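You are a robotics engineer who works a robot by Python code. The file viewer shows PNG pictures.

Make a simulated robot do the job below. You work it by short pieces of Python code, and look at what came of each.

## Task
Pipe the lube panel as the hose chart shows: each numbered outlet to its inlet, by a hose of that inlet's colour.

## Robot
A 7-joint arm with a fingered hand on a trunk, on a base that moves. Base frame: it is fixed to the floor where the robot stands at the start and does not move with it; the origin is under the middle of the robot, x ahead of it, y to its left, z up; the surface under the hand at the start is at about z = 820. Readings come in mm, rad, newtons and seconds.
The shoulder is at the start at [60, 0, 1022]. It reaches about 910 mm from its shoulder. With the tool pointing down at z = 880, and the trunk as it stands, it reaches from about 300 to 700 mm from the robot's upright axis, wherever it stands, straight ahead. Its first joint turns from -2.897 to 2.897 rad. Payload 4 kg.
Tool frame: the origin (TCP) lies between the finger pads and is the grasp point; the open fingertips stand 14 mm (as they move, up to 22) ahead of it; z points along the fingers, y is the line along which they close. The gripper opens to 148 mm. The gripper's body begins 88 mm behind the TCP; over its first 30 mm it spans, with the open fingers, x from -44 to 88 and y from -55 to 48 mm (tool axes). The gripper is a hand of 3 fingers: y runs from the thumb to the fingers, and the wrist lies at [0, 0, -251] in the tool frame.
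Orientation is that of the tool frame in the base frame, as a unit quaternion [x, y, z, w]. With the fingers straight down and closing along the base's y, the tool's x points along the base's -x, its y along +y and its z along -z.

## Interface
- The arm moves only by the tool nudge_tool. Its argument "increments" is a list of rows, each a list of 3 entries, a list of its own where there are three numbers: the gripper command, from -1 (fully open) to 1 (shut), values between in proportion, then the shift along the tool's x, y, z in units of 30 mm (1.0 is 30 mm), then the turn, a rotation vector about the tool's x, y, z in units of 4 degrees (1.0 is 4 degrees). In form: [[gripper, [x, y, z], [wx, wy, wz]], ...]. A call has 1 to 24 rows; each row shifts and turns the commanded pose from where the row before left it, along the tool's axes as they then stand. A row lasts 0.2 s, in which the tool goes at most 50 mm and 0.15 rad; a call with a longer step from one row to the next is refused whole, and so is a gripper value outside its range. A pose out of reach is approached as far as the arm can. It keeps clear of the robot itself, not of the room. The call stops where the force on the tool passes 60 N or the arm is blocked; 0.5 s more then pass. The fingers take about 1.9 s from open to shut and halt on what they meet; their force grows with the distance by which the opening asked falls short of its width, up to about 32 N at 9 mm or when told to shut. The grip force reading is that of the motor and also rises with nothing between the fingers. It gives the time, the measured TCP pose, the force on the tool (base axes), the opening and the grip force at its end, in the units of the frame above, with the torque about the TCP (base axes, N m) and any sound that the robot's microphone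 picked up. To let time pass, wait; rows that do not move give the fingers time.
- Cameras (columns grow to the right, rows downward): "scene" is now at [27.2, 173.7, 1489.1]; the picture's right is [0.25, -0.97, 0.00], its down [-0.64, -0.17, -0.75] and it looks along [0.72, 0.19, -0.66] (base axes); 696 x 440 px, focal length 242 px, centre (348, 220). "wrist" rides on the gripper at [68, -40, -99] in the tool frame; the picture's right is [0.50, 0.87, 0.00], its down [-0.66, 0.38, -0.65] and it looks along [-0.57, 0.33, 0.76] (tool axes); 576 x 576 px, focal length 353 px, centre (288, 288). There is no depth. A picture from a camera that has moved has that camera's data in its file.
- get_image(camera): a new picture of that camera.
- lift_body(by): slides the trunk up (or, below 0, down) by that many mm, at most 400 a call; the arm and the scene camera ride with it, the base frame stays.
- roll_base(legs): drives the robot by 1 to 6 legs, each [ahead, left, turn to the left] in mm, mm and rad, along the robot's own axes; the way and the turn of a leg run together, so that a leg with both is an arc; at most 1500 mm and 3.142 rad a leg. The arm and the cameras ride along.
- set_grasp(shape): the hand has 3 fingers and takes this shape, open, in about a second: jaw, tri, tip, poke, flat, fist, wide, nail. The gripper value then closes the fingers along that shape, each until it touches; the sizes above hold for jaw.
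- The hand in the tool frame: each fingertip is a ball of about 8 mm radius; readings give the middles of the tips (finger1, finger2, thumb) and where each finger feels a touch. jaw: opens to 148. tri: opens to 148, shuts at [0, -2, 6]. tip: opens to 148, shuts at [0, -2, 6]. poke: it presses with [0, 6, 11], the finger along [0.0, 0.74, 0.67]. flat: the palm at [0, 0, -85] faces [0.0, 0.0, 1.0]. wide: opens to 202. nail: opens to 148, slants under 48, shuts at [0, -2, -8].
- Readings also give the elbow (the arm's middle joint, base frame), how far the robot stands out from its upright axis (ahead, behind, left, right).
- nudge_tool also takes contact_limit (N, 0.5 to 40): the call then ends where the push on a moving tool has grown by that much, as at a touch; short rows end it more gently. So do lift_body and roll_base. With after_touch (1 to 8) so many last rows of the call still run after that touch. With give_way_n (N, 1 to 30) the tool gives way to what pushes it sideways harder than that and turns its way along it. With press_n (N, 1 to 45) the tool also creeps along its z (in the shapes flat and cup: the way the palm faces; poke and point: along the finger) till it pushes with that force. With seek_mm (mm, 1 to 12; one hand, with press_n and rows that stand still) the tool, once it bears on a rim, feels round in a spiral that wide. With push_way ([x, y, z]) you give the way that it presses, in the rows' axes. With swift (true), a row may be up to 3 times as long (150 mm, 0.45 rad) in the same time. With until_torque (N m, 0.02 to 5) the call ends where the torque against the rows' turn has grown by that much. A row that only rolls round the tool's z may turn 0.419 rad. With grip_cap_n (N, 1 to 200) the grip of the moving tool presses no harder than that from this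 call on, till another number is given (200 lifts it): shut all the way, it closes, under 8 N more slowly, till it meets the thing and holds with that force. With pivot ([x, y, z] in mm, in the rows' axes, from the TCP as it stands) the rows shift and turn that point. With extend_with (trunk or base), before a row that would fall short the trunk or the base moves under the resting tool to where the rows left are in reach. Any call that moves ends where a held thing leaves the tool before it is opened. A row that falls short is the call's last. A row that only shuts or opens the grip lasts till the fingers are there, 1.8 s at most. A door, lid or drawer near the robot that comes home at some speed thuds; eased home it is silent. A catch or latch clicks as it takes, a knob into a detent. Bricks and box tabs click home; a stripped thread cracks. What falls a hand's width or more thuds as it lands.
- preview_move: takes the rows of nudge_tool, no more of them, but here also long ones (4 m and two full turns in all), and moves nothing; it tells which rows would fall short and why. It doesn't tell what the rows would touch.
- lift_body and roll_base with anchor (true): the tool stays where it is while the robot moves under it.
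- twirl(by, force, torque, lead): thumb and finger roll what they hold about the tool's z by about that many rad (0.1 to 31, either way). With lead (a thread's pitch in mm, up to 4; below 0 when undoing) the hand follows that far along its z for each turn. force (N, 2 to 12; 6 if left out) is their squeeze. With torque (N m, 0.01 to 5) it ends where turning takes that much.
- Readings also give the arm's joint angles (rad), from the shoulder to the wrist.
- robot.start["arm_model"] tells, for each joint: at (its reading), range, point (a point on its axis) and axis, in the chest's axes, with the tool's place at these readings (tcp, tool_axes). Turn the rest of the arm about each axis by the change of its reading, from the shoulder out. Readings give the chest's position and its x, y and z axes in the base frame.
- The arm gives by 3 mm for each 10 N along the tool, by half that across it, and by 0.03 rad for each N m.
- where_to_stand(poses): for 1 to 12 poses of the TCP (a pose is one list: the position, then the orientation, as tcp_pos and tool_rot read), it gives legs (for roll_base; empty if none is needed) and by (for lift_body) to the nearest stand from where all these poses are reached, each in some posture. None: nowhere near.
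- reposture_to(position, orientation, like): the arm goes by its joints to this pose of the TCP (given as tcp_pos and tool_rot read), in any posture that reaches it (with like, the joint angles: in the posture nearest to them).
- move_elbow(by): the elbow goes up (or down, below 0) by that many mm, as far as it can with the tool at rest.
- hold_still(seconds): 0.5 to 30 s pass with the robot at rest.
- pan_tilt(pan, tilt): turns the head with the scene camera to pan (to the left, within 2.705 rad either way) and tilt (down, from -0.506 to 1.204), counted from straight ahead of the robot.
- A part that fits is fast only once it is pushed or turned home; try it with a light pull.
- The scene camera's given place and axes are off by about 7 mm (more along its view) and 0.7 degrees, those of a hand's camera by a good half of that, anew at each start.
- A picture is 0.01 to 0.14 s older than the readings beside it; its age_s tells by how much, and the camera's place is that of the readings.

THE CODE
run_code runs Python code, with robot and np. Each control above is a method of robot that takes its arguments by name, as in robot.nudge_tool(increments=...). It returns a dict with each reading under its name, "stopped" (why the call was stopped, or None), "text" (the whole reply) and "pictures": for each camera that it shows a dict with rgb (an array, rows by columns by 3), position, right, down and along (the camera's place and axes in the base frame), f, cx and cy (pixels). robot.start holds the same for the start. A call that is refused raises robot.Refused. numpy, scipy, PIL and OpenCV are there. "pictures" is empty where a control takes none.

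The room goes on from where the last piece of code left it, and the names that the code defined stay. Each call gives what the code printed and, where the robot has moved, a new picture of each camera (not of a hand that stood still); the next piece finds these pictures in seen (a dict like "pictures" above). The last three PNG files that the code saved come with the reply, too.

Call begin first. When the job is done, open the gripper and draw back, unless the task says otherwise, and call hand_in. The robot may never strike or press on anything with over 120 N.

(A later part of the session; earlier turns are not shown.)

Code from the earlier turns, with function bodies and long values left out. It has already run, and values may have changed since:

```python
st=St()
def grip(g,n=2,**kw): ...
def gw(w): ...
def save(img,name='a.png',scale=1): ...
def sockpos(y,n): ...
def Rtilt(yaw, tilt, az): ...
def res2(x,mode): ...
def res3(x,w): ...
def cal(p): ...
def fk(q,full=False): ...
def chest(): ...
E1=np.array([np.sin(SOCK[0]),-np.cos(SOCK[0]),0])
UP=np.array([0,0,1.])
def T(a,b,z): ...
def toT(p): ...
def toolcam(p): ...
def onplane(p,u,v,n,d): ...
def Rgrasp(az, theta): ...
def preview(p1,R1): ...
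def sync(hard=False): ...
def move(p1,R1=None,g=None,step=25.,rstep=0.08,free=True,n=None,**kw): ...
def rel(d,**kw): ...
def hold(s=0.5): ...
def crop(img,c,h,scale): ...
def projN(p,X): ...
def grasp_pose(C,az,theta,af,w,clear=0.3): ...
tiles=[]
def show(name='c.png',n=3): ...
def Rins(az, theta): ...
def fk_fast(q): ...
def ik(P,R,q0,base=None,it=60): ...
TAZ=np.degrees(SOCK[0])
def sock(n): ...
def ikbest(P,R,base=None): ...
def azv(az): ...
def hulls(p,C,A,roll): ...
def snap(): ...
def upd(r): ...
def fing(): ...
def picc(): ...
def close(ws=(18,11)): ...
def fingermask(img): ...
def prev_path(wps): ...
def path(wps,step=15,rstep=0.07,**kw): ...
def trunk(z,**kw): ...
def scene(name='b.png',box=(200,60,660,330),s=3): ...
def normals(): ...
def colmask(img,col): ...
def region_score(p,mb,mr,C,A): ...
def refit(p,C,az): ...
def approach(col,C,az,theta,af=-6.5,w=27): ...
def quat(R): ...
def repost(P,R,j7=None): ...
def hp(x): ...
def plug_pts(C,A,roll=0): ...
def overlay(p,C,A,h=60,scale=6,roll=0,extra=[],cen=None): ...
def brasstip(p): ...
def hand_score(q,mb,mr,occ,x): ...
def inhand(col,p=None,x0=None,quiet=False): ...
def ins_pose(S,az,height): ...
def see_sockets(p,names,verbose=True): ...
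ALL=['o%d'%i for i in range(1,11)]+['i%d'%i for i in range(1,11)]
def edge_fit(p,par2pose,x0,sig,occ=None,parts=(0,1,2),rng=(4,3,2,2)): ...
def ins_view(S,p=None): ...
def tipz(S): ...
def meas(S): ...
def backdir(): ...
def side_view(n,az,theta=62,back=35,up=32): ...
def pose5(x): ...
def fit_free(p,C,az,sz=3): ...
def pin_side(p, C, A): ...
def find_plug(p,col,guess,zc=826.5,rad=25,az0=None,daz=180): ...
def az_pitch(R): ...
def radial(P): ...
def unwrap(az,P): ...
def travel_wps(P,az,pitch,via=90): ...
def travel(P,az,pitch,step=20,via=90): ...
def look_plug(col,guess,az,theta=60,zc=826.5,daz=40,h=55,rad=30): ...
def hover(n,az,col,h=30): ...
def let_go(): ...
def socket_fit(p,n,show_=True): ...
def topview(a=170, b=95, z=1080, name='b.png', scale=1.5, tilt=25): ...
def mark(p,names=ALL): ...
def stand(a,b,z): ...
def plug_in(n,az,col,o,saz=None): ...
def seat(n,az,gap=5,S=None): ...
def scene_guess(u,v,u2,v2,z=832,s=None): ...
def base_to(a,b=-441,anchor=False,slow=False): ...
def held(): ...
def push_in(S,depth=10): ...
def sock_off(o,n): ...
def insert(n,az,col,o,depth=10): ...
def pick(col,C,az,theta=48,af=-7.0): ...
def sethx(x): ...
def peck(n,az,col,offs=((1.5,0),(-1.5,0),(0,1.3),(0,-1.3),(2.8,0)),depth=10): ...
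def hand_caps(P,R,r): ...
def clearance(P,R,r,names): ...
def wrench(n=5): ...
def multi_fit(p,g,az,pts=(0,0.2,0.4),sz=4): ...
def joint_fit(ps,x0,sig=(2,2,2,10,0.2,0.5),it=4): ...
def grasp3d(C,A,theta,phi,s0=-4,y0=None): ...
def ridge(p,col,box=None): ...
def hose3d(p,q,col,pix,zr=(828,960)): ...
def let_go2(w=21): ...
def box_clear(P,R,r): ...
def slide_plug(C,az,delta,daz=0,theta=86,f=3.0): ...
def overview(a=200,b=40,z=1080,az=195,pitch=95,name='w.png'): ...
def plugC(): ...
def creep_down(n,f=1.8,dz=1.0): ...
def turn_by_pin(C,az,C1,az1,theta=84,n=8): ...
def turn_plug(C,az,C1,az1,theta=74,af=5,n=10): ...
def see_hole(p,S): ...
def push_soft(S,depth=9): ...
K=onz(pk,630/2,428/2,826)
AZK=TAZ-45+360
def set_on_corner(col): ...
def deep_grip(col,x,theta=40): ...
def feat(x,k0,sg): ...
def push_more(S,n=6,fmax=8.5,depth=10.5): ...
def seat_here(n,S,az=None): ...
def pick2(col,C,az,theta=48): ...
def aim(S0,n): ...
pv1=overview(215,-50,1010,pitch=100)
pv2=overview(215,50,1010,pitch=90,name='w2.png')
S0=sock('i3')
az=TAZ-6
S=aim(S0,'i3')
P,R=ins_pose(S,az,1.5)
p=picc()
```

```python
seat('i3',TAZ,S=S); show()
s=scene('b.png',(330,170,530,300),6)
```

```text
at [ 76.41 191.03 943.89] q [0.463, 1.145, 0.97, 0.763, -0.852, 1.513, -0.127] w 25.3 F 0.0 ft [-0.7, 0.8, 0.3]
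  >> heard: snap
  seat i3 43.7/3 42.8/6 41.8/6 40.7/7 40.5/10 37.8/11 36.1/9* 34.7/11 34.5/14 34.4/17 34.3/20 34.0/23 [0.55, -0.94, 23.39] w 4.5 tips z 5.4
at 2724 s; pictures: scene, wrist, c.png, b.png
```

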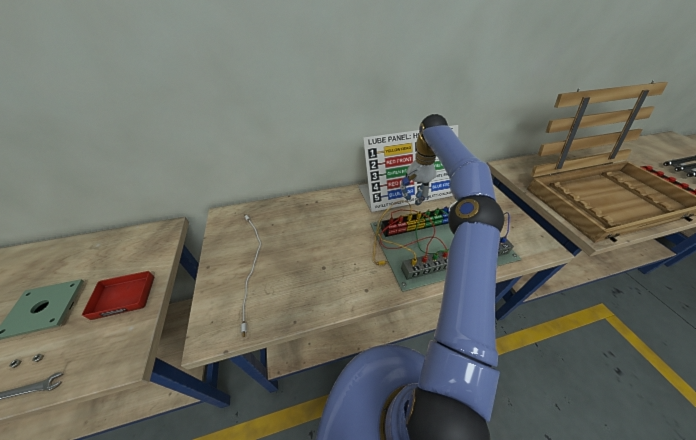

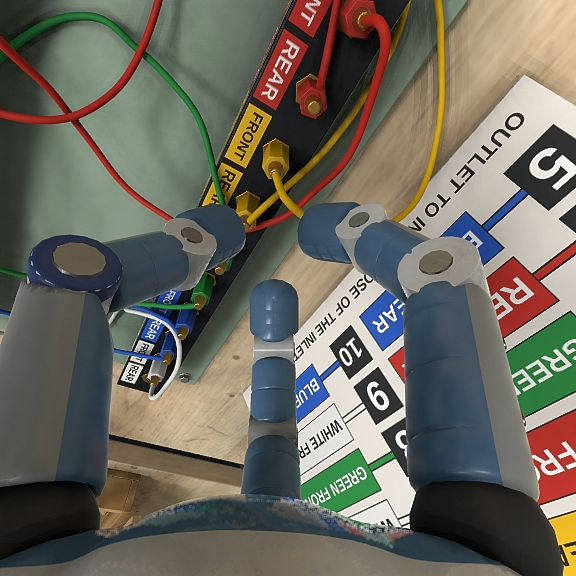

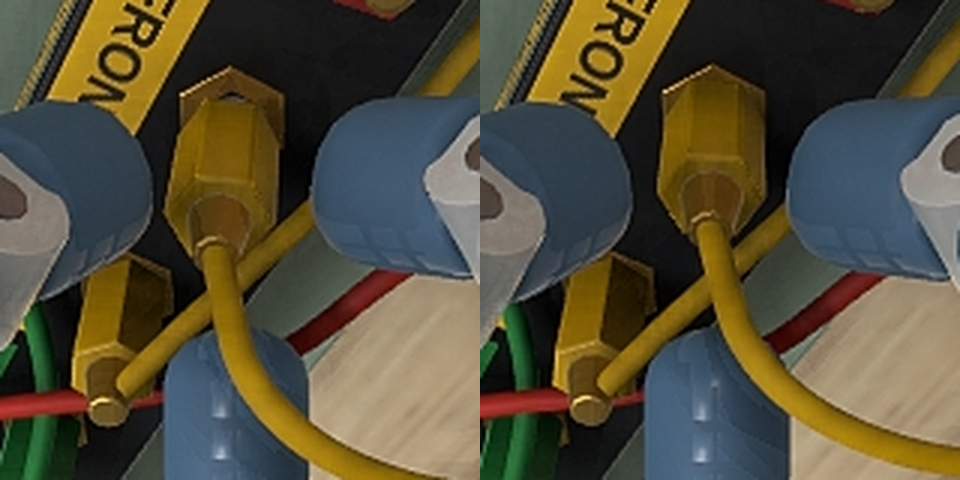

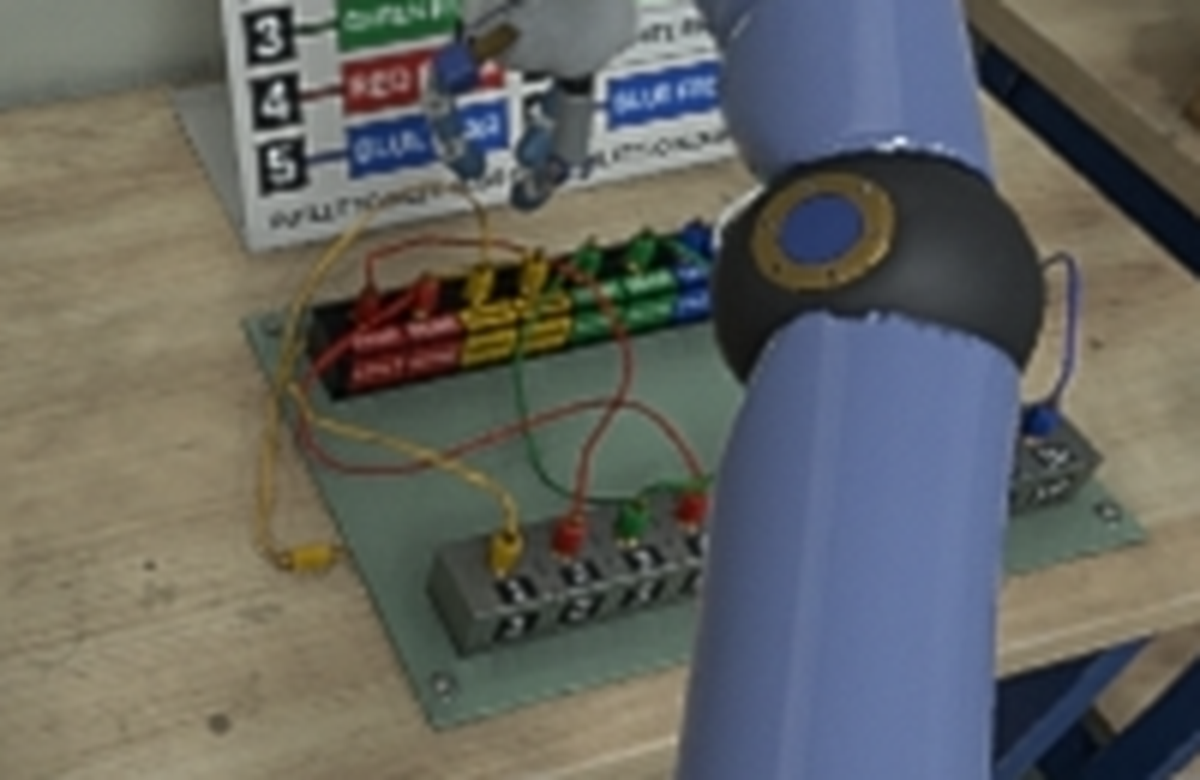

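```python
print(AZK,toT(K))
g,az=scene_guess(330+320/6,170+556/6,330+285/6,170+560/6,z=826.5,s=s); g=g+E1*8
for a,b in [(-450,-556),(-400,-520),(-380,-480)]:
    P,R=grasp_pose(g,az,48,-7,20); print(a,b,ikbest(P,R,stand(a,b,1050)))
move(T(76,170,1060),step=12)
```

```text
330.56000771529085 [-57.84 -58.34 826.  ]
guess [-89.6   55.02 826.5 ] 277.6935543498163
-450 -556 (array([ 0.02,  1.09, -0.02,  1.07, -0.85,  1.03, -1.26]), 0, 0.97)
-400 -520 (array([-0.19,  0.96, -0.25,  1.37, -0.7 ,  0.89, -1.19]), 0, 1.1)
-380 -480 (array([-0.07,  0.84, -0.03,  1.59, -0.96,  0.91, -0.96]), 0, 0.97)
at 2726 s; pictures: scene, wrist
```

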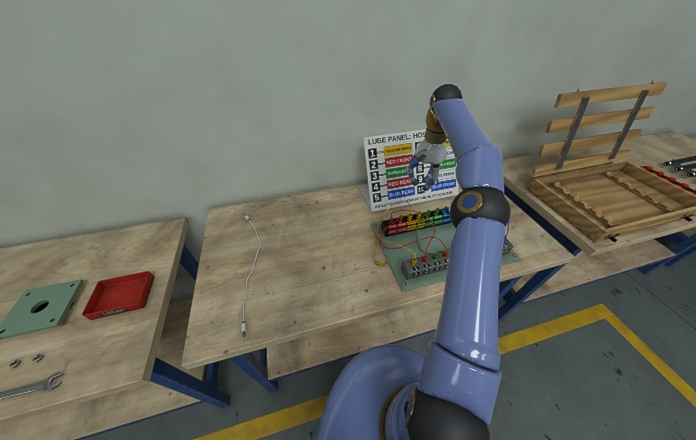

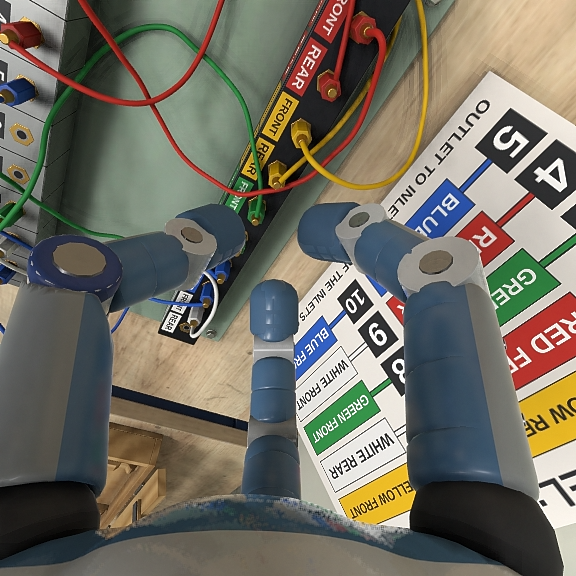

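```python
move(T(90,120,1060),step=15)
base_to(-450,-556); trunk(1050)
tiles.clear()
travel(T(-150,40,1000),275,70)
C,az=look_plug('y',g,az,theta=56,h=60); show()
save(seen['wrist']['rgb'],'w.png',1) if False else None
p=picc(); save(p['rgb'],'w.png',2)
```

```text
base [-445.53 -548.05] -0.005 tcp [-161.41    5.94 1061.5 ] q [0.679, 0.897, 1.087, 0.969, -0.768, 1.623, -0.129]
at [-150.23   40.17  999.9 ] q [0.525, 0.981, 1.073, 1.005, -1.162, 1.609, -1.347] w 25.5 F 0.0 ft [0.6, 0.0, -0.2]
at [-89.41  56.06 886.42] q [0.464, 1.147, 0.878, 1.054, -1.417, 1.414, -1.257] w 25.5 F 0.0 ft [0.0, 0.1, 0.3]
plug y T [-83.18  57.17 826.5 ] az 280.6 score 0.90 pin 0.93/0.00 edge 0.01 n 129
at 2740 s; pictures: scene, wrist, c.png, w.png
```

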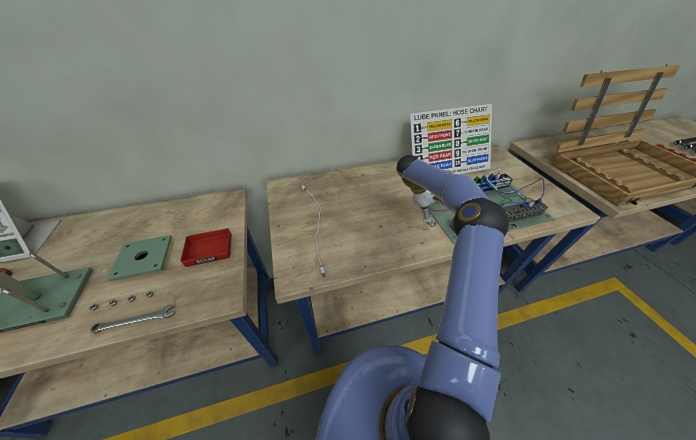

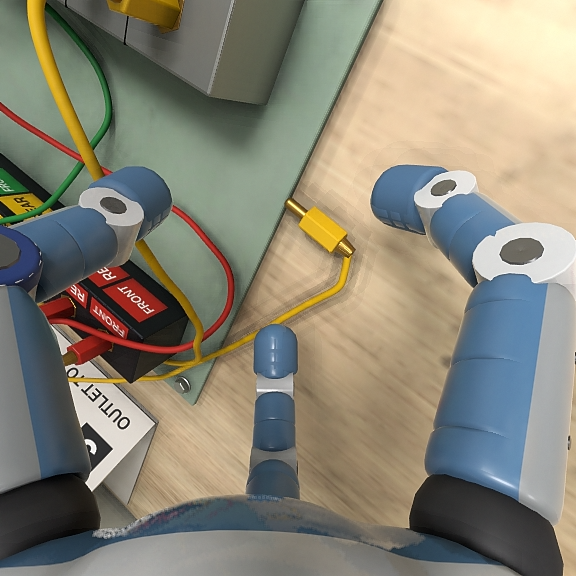

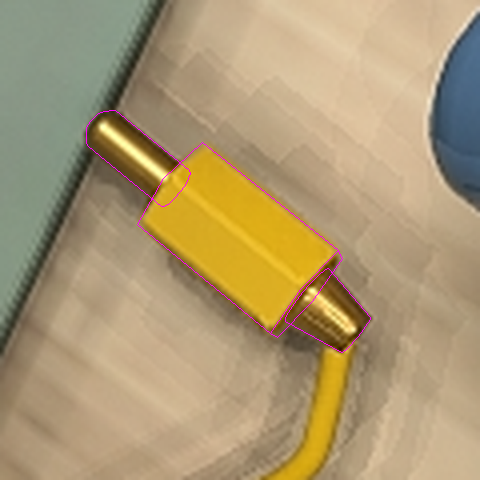

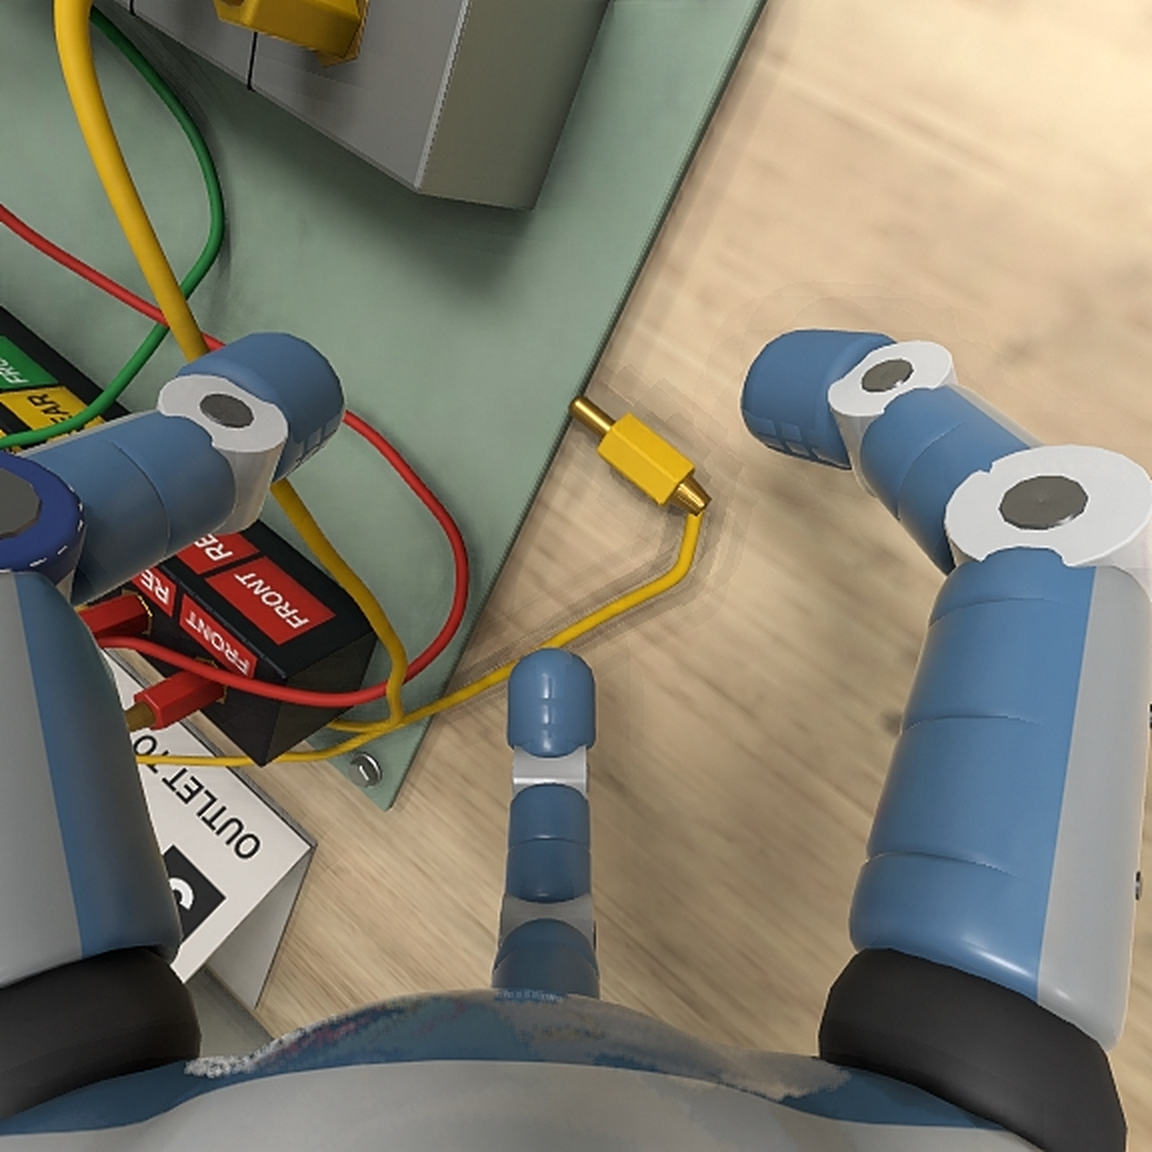

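```python
Cy,azy=C,az
save(pv1['rgb'],'a.png',2); save(pv2['rgb'],'b.png',2)
print(toT(pv1['position']),toT(pv2['position']))
```

```text
[ 143.07 -103.02 1104.75] [ 143.6    15.84 1112.06]
at 2740 s; pictures: a.png, b.png
```

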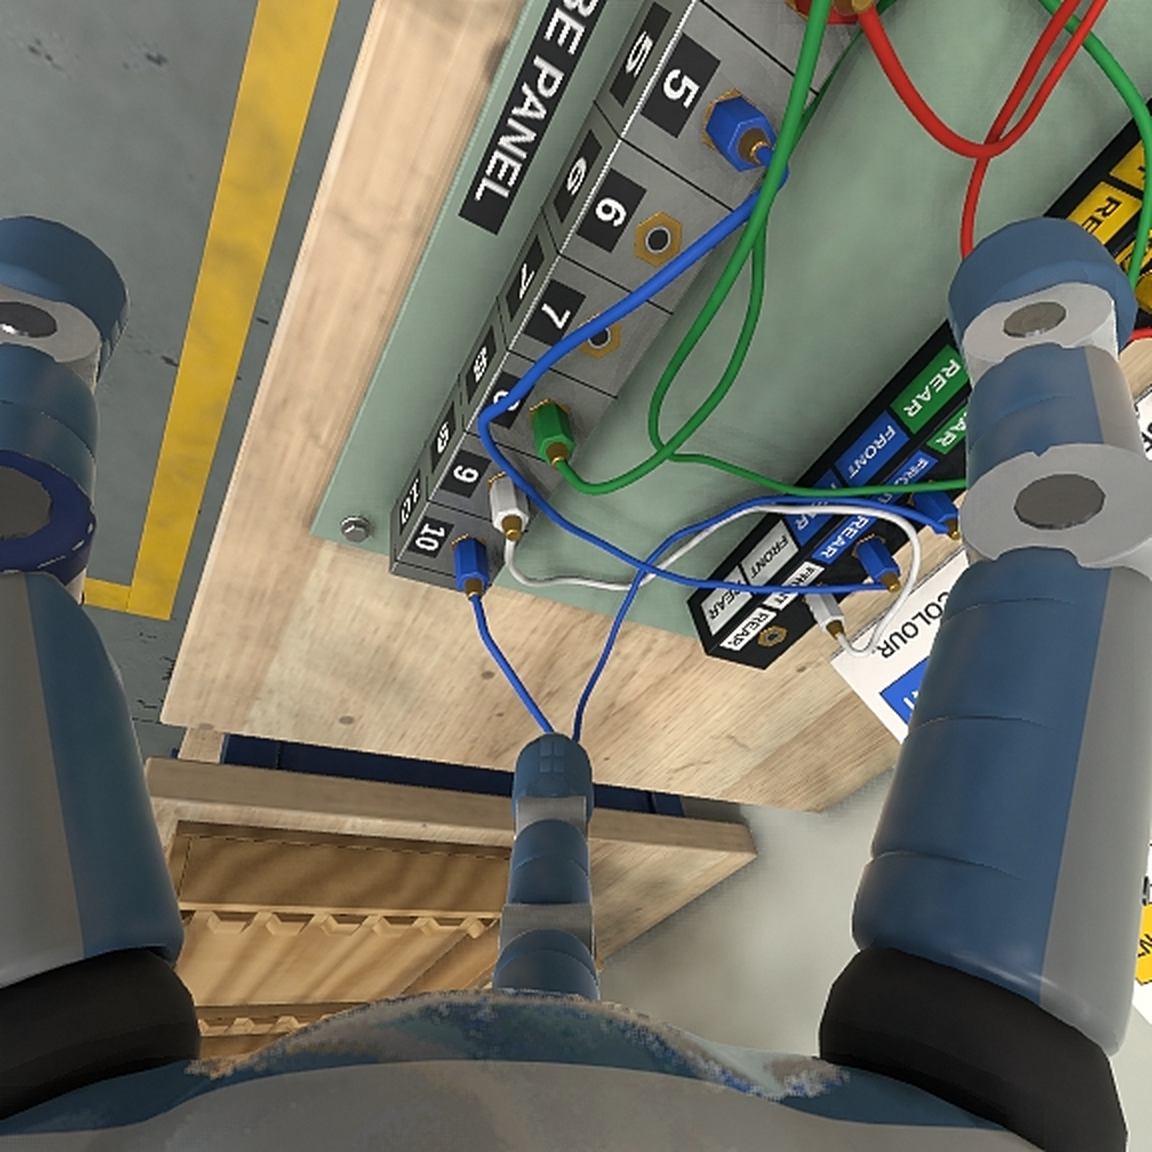

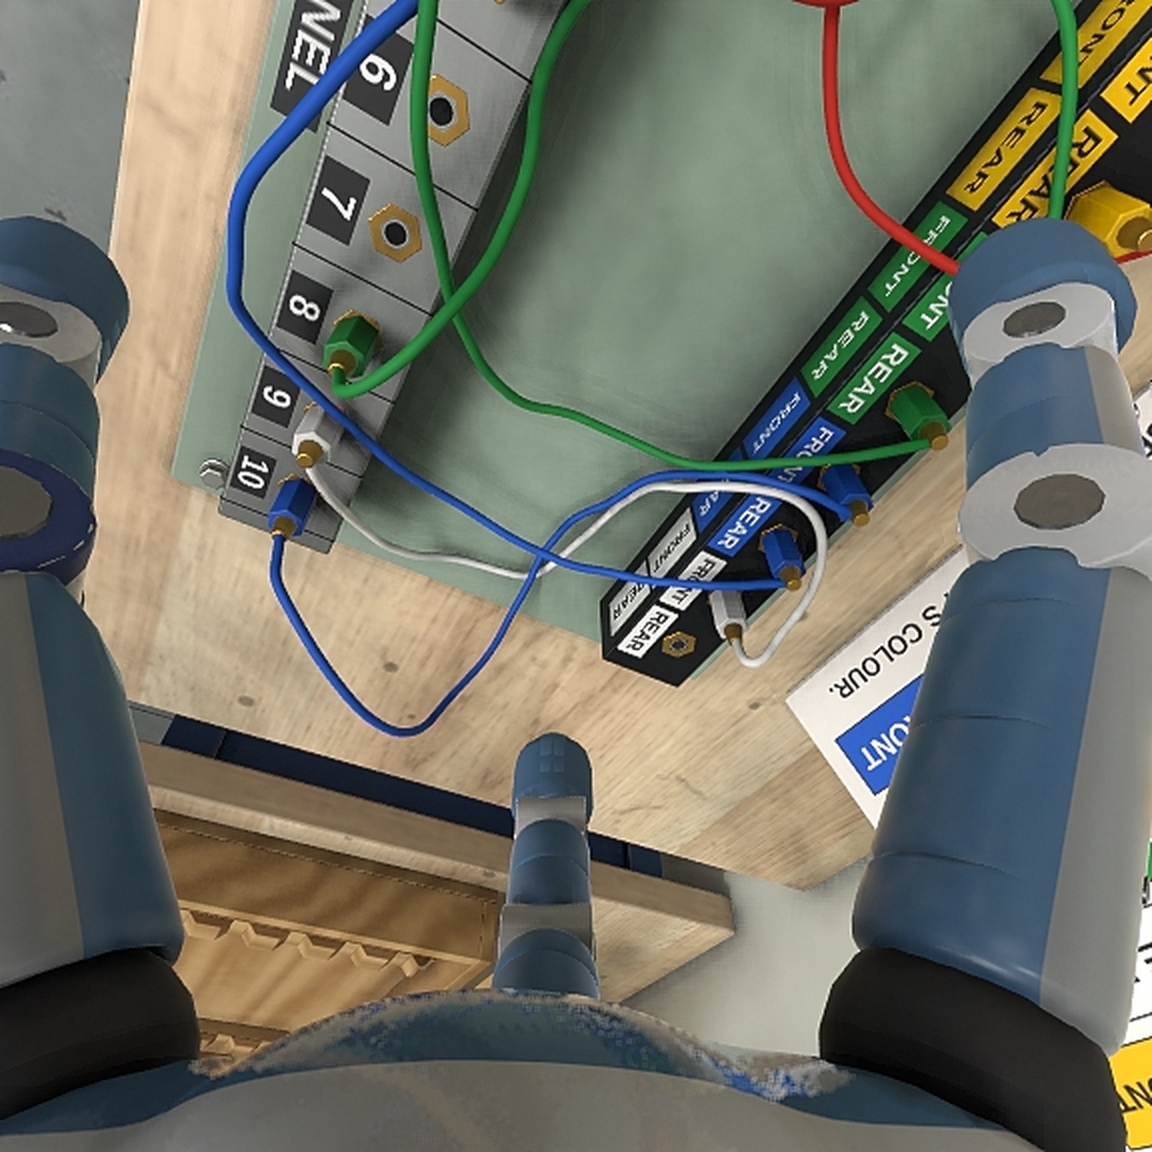

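```python
print('blue'); hb=hose3d(pv2,pv1,'b',[(200,8),(180,25),(160,48),(140,68),(124,90),(118,115),(118,145),(130,170),(150,190),(180,218),(220,248)],zr=(860,990))
print('green'); hg=hose3d(pv2,pv1,'g',[(213,8),(210,35),(209,65),(213,95),(220,130),(230,165),(245,190)],zr=(850,990))
```

```text
blue
(np.float64(200.5), np.float64(4.5)) [167.04 -10.95 925.93] 3.3
(np.float64(176.5), np.float64(28.5)) [179.46 -16.88 926.81] 3.1
(np.float64(157.5), np.float64(49.5)) [190.55 -21.63 927.59] 3.0
(np.float64(144.5), np.float64(65.5)) [199.73 -25.32 926.16] 2.9
(np.float64(126.5), np.float64(86.5)) [213.22 -31.1  923.4 ] 2.9
(np.float64(117.5), np.float64(111.5)) [228.78 -33.77 918.18] 2.8
(np.float64(116.5), np.float64(141.5)) [251.22 -34.31 904.63] 2.7
(np.float64(134.5), np.float64(174.5)) [274.91 -23.31 889.33] 1.7
(np.float64(148.5), np.float64(189.5)) [281.54 -12.75 888.19] 1.7
(np.float64(184.5), np.float64(221.5)) [302.65  16.4  874.36] 1.7
(np.float64(222.5), np.float64(248.5)) [253.05  38.97 957.25] 1.6
green
(np.float64(213.5), np.float64(4.5)) [164.02  -5.88 929.47] 4.6
(np.float64(210.5), np.float64(34.5)) [174.29  -3.57 927.09] 3.0
(np.float64(209.5), np.float64(61.5)) [184.49  -0.66 923.65] 2.9
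(np.float64(212.5), np.float64(91.5)) [197.43   4.56 915.61] 2.5
(np.float64(220.5), np.float64(126.5)) [205.77  14.43 930.41] 2.3
(np.float64(229.5), np.float64(161.5)) [227.4   26.05 911.61] 2.2
(np.float64(247.5), np.float64(190.5)) [254.86  47.24 876.94] 2.7
at 2740 s; pictures: none, as the robot has not moved
```

```python
move(st.cp+UP*60-E1*30,step=12); move(T(-150,0,1040),step=15)
travel(T(-150,-60,1060),195.6,110)
base_to(-85,-520)
R=Rins(TAZ,45)
print(ikbest(T(215,-75,897),R),ikbest(T(215,70,950),R))
grip(gw(14),n=2,grip_cap_n=3)
path([(T(215,-85,990),R),(T(215,-80,900),R)],step=10); hold(); sync()
p=picc(); save(p['rgb'],'w.png',2)
```

```text
at [-149.86  -60.11 1059.88] q [1.293, 0.59, 1.29, 1.606, -0.496, 1.047, -0.237] w 79.8 F 0.0 ft [-0.5, -0.1, 0.3]
base [ -92.41 -522.02] 0.001 tcp [ 208.59  -28.58 1059.8 ] q [1.292, 0.593, 1.29, 1.602, -0.496, 1.051, -0.241]
(array([ 0.98,  0.45,  0.35,  2.22, -1.58, -0.47,  0.73]), 0, 0.35) (array([ 1.15,  0.78,  1.02,  1.81, -0.58,  0.24, -0.26]), 0, 0.76)
at [214.77 -80.1  899.8 ] q [1.627, 0.792, 1.152, 2.231, -0.611, 0.073, -0.463] w 13.6 F 0.1 ft [-0.6, -0.3, 0.1]
at 2761 s; pictures: scene, wrist, w.png
```

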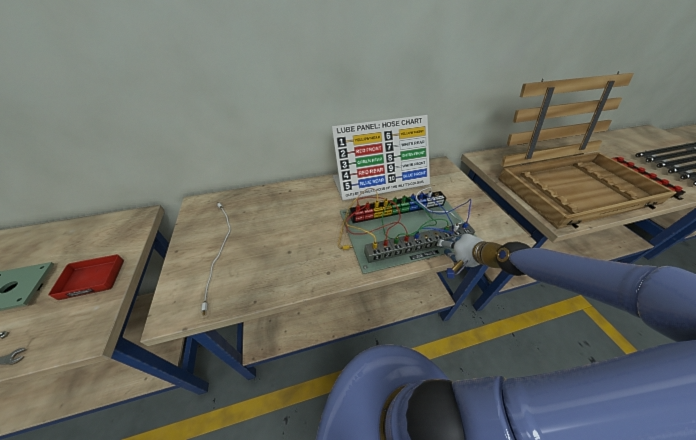

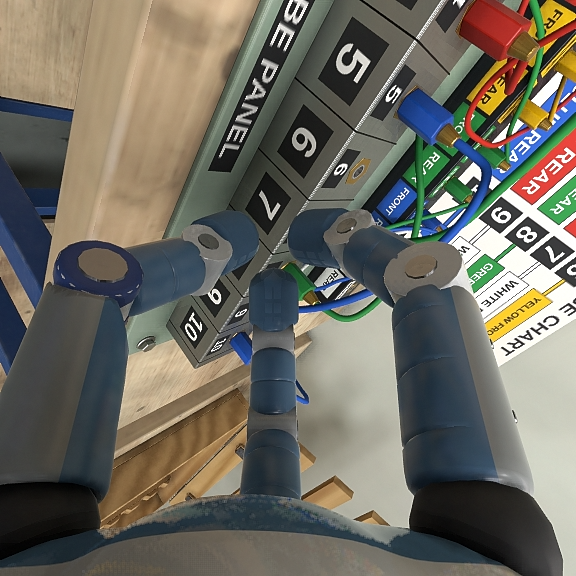

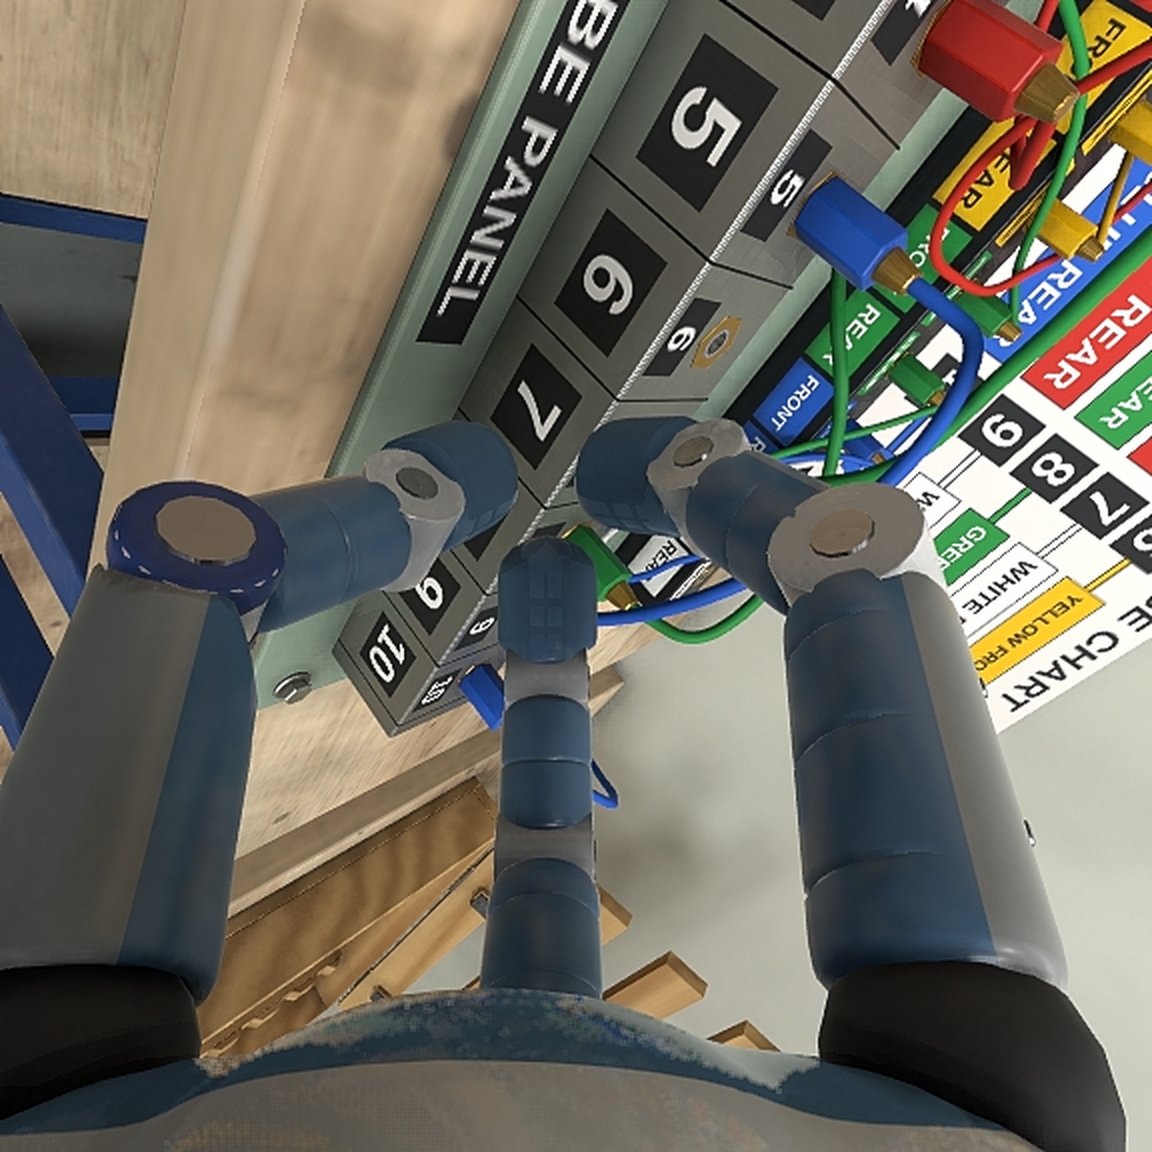

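```python
for b in (-20,0,20,40): print(b,clearance(T(212,b,897),R,12,['o5','o8']),box_clear(T(212,b,897),R,12))
grip(gw(8),n=2,grip_cap_n=3)
r=move(T(212,-10,897),step=5,contact_limit=3); print(r['stopped'],toT(st.cp)); r=hold(); print(r['mean force']); sync()
p=picc(); save(p['rgb'],'w.png',2)
s=scene('b.png',(330,170,530,300),6)
```

```text
-20 {'o5': 32.4, 'o8': 27.3} 6.3
0 {'o5': 27.3, 'o8': 22.3} 6.3
20 {'o5': 30.4, 'o8': 26.4} 6.3
40 {'o5': 40.0, 'o8': 37.5} 7.2
None [211.85 -10.1  897.24]
[-0.32, -0.48, 0.09]
at 2766 s; pictures: scene, wrist, w.png, b.png
```

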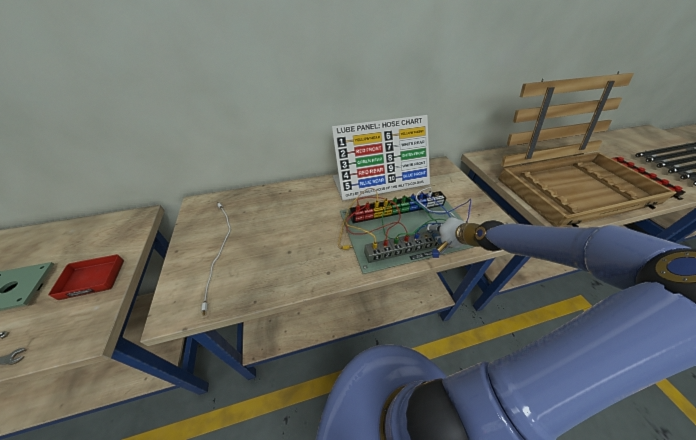

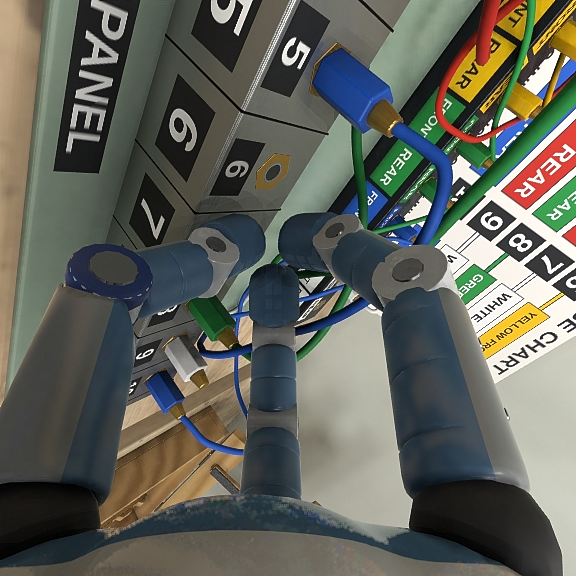

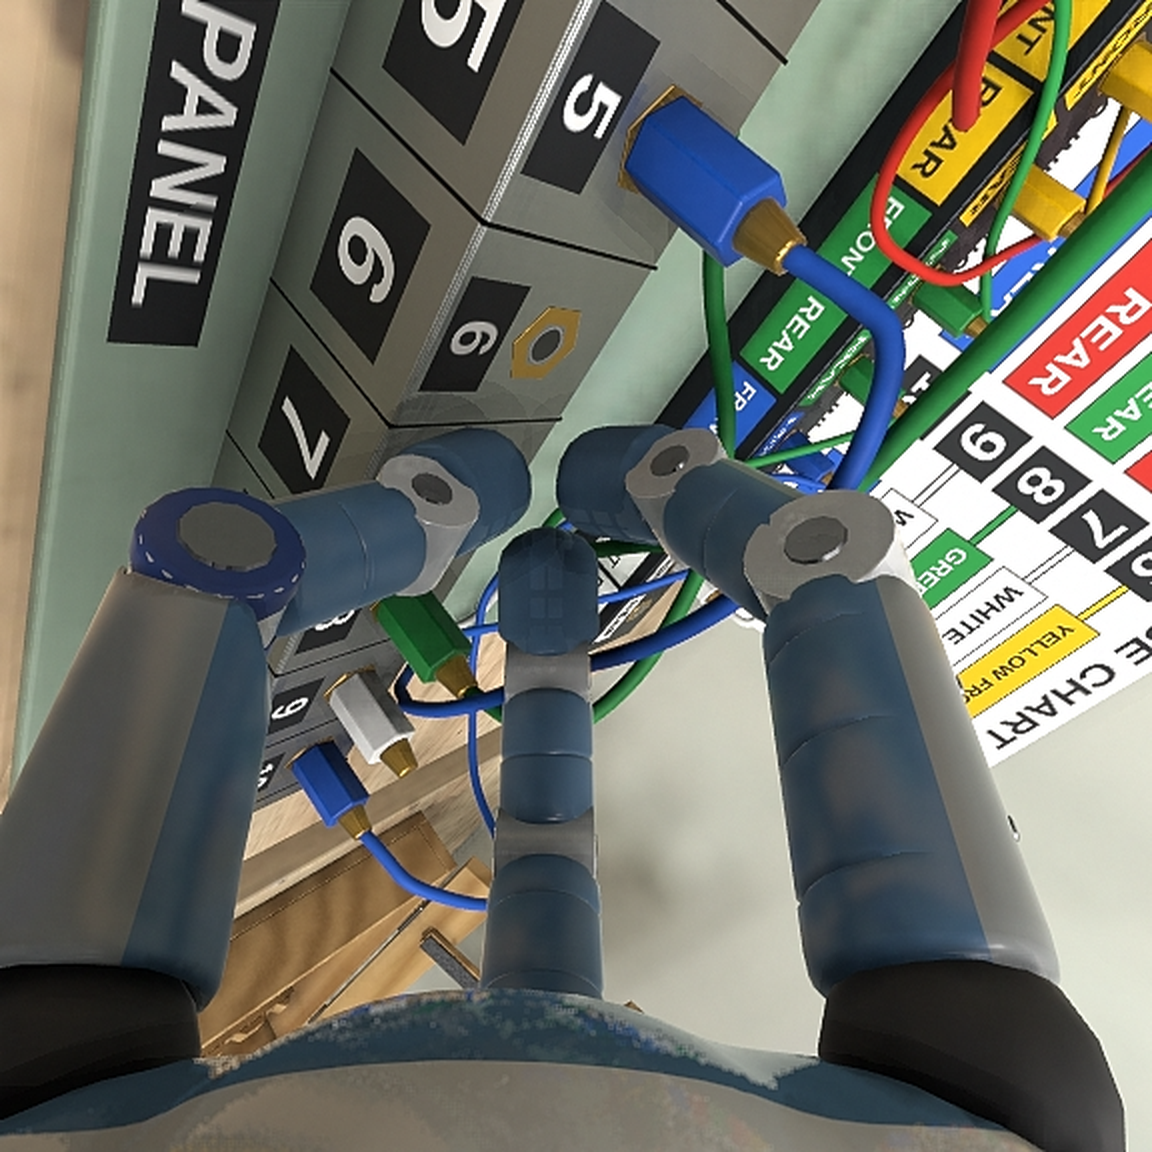

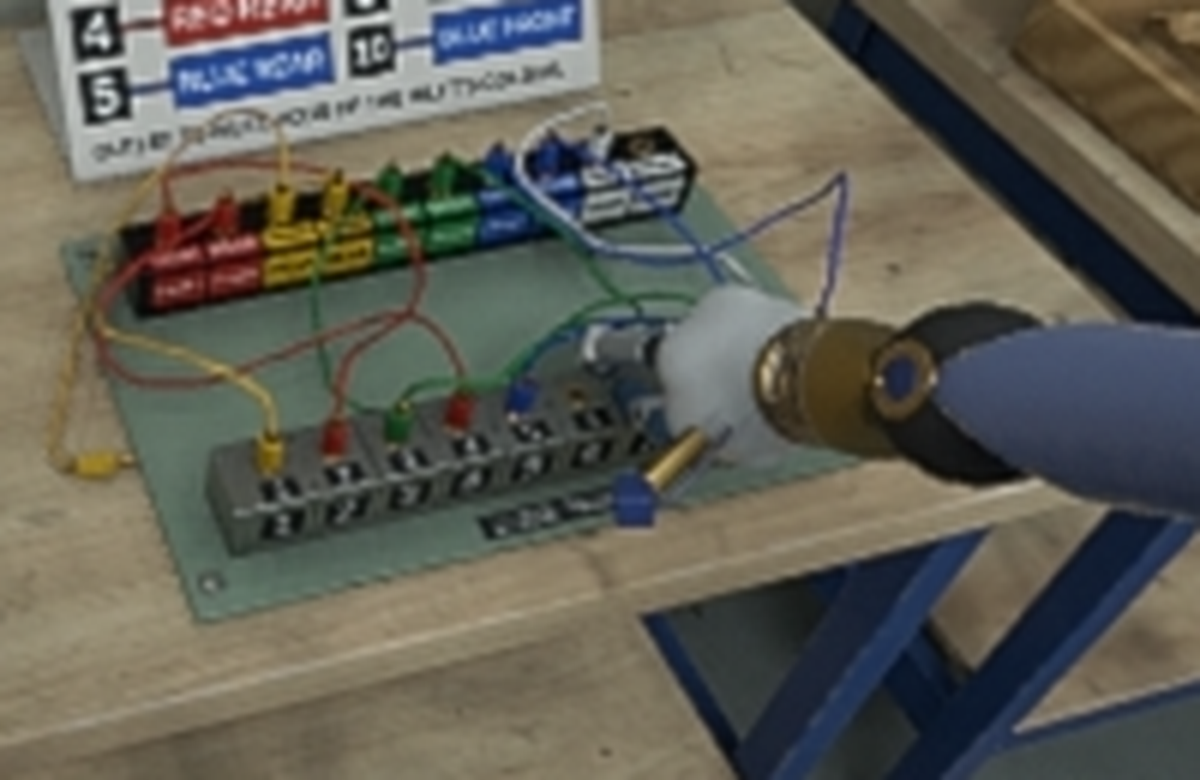

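```python
r=move(T(212,25,905),step=5,contact_limit=2.5); print(r['stopped'],toT(st.cp)); r=hold(); print(r['mean force']); sync()
tiles.append(picc()['rgb'])
r=move(T(215,52,915),step=5,contact_limit=2.5); print(r['stopped'],toT(st.cp)); r=hold(); print(r['mean force']); sync()
tiles.append(picc()['rgb']); show()
s=scene('b.png',(330,170,530,300),6)
```

```text
STOPPED: stopped in row 8: the force on the tool changed by as much as was asked; the commanded pose now lies on the ro
stopped in row 8: the force on the tool changed by as much as was asked; the commanded pose now lies on the row's line, as far along as the tool got [211.59  22.07 904.3 ]
[-1.76, 1.04, -1.14]
STOPPED: stopped in row 3: the force on the tool changed by as much as was asked; the commanded pose now lies on the ro
stopped in row 3: the force on the tool changed by as much as was asked; the commanded pose now lies on the row's line, as far along as the tool got [211.12  26.36 905.1 ]
[-2.79, 1.25, -1.76]
at 2771 s; pictures: scene, wrist, c.png, b.png
```

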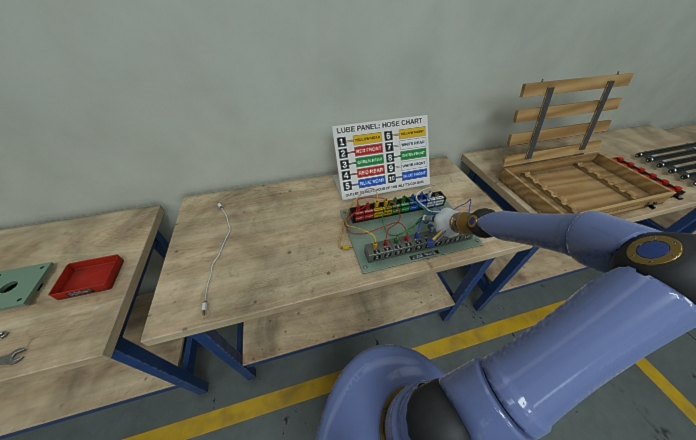

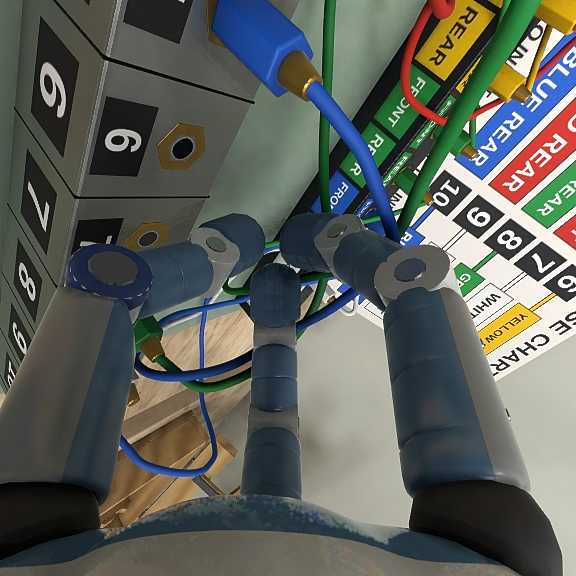

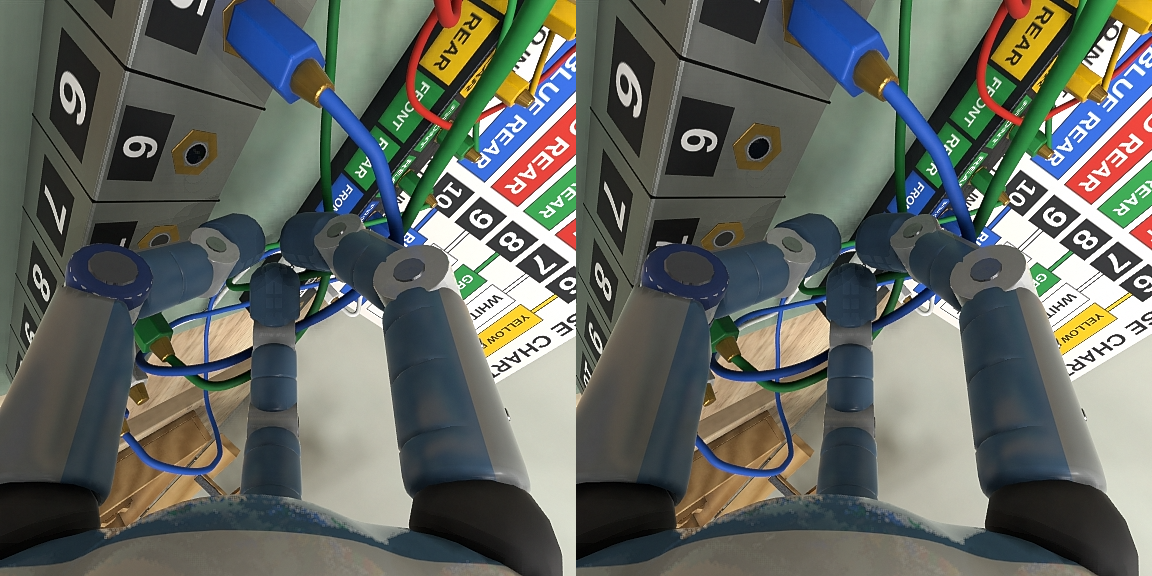

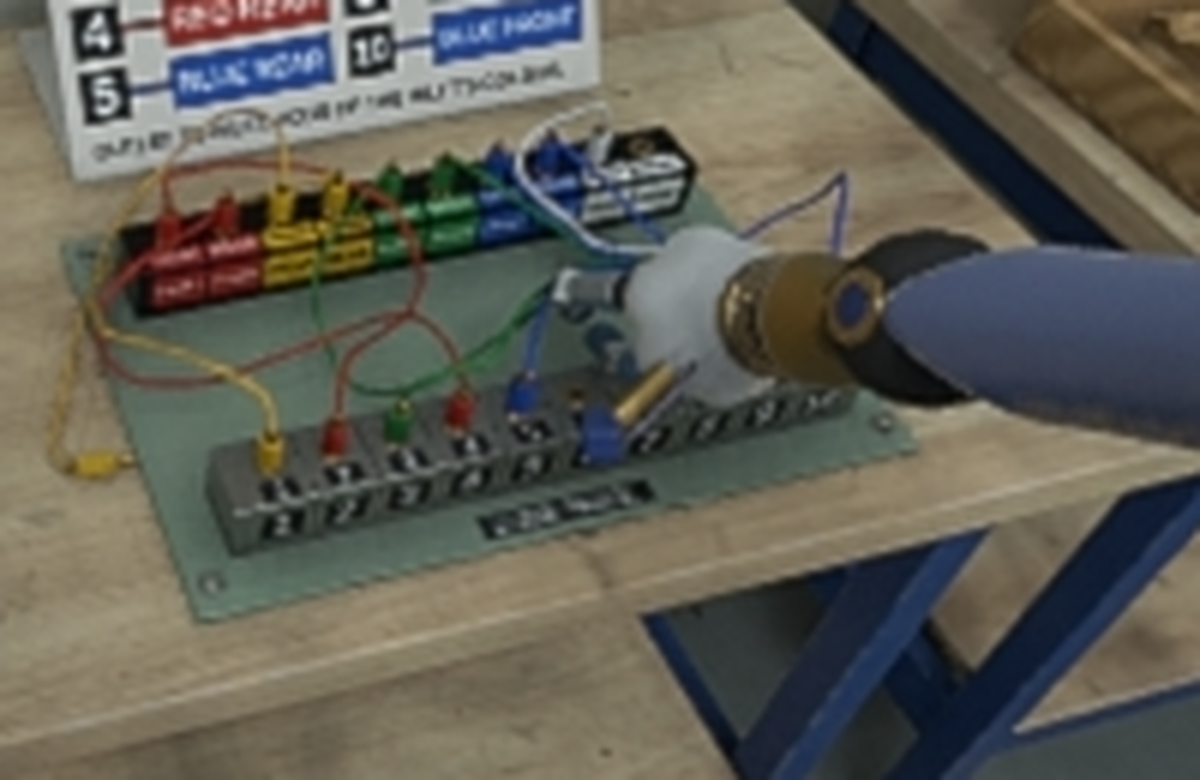

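```python
move(T(212,-10,897),step=5); move(T(212,-75,900),step=8); hold(1); sync()
pa=picc(); save(pa['rgb'],'a.png',2)
path([(T(212,-85,990),R),(T(215,-50,1010),Rins(TAZ,0))],step=12); grip(-1,n=2); hold(); sync(); pv1=picc()
move(T(215,40,1010),step=15); hold(); sync(); pv2=picc()
save(pv1['rgb'],'b.png',2); save(pv2['rgb'],'c.png',2)
```

```text
at [ 215.09  -49.88 1010.26] q [0.979, 0.684, 1.028, 1.422, -0.583, 1.361, -0.204] w 7.1 F 0.1 ft [0.1, 0.2, 0.1]
at 2786 s; pictures: scene, wrist, a.png, b.png, c.png
```

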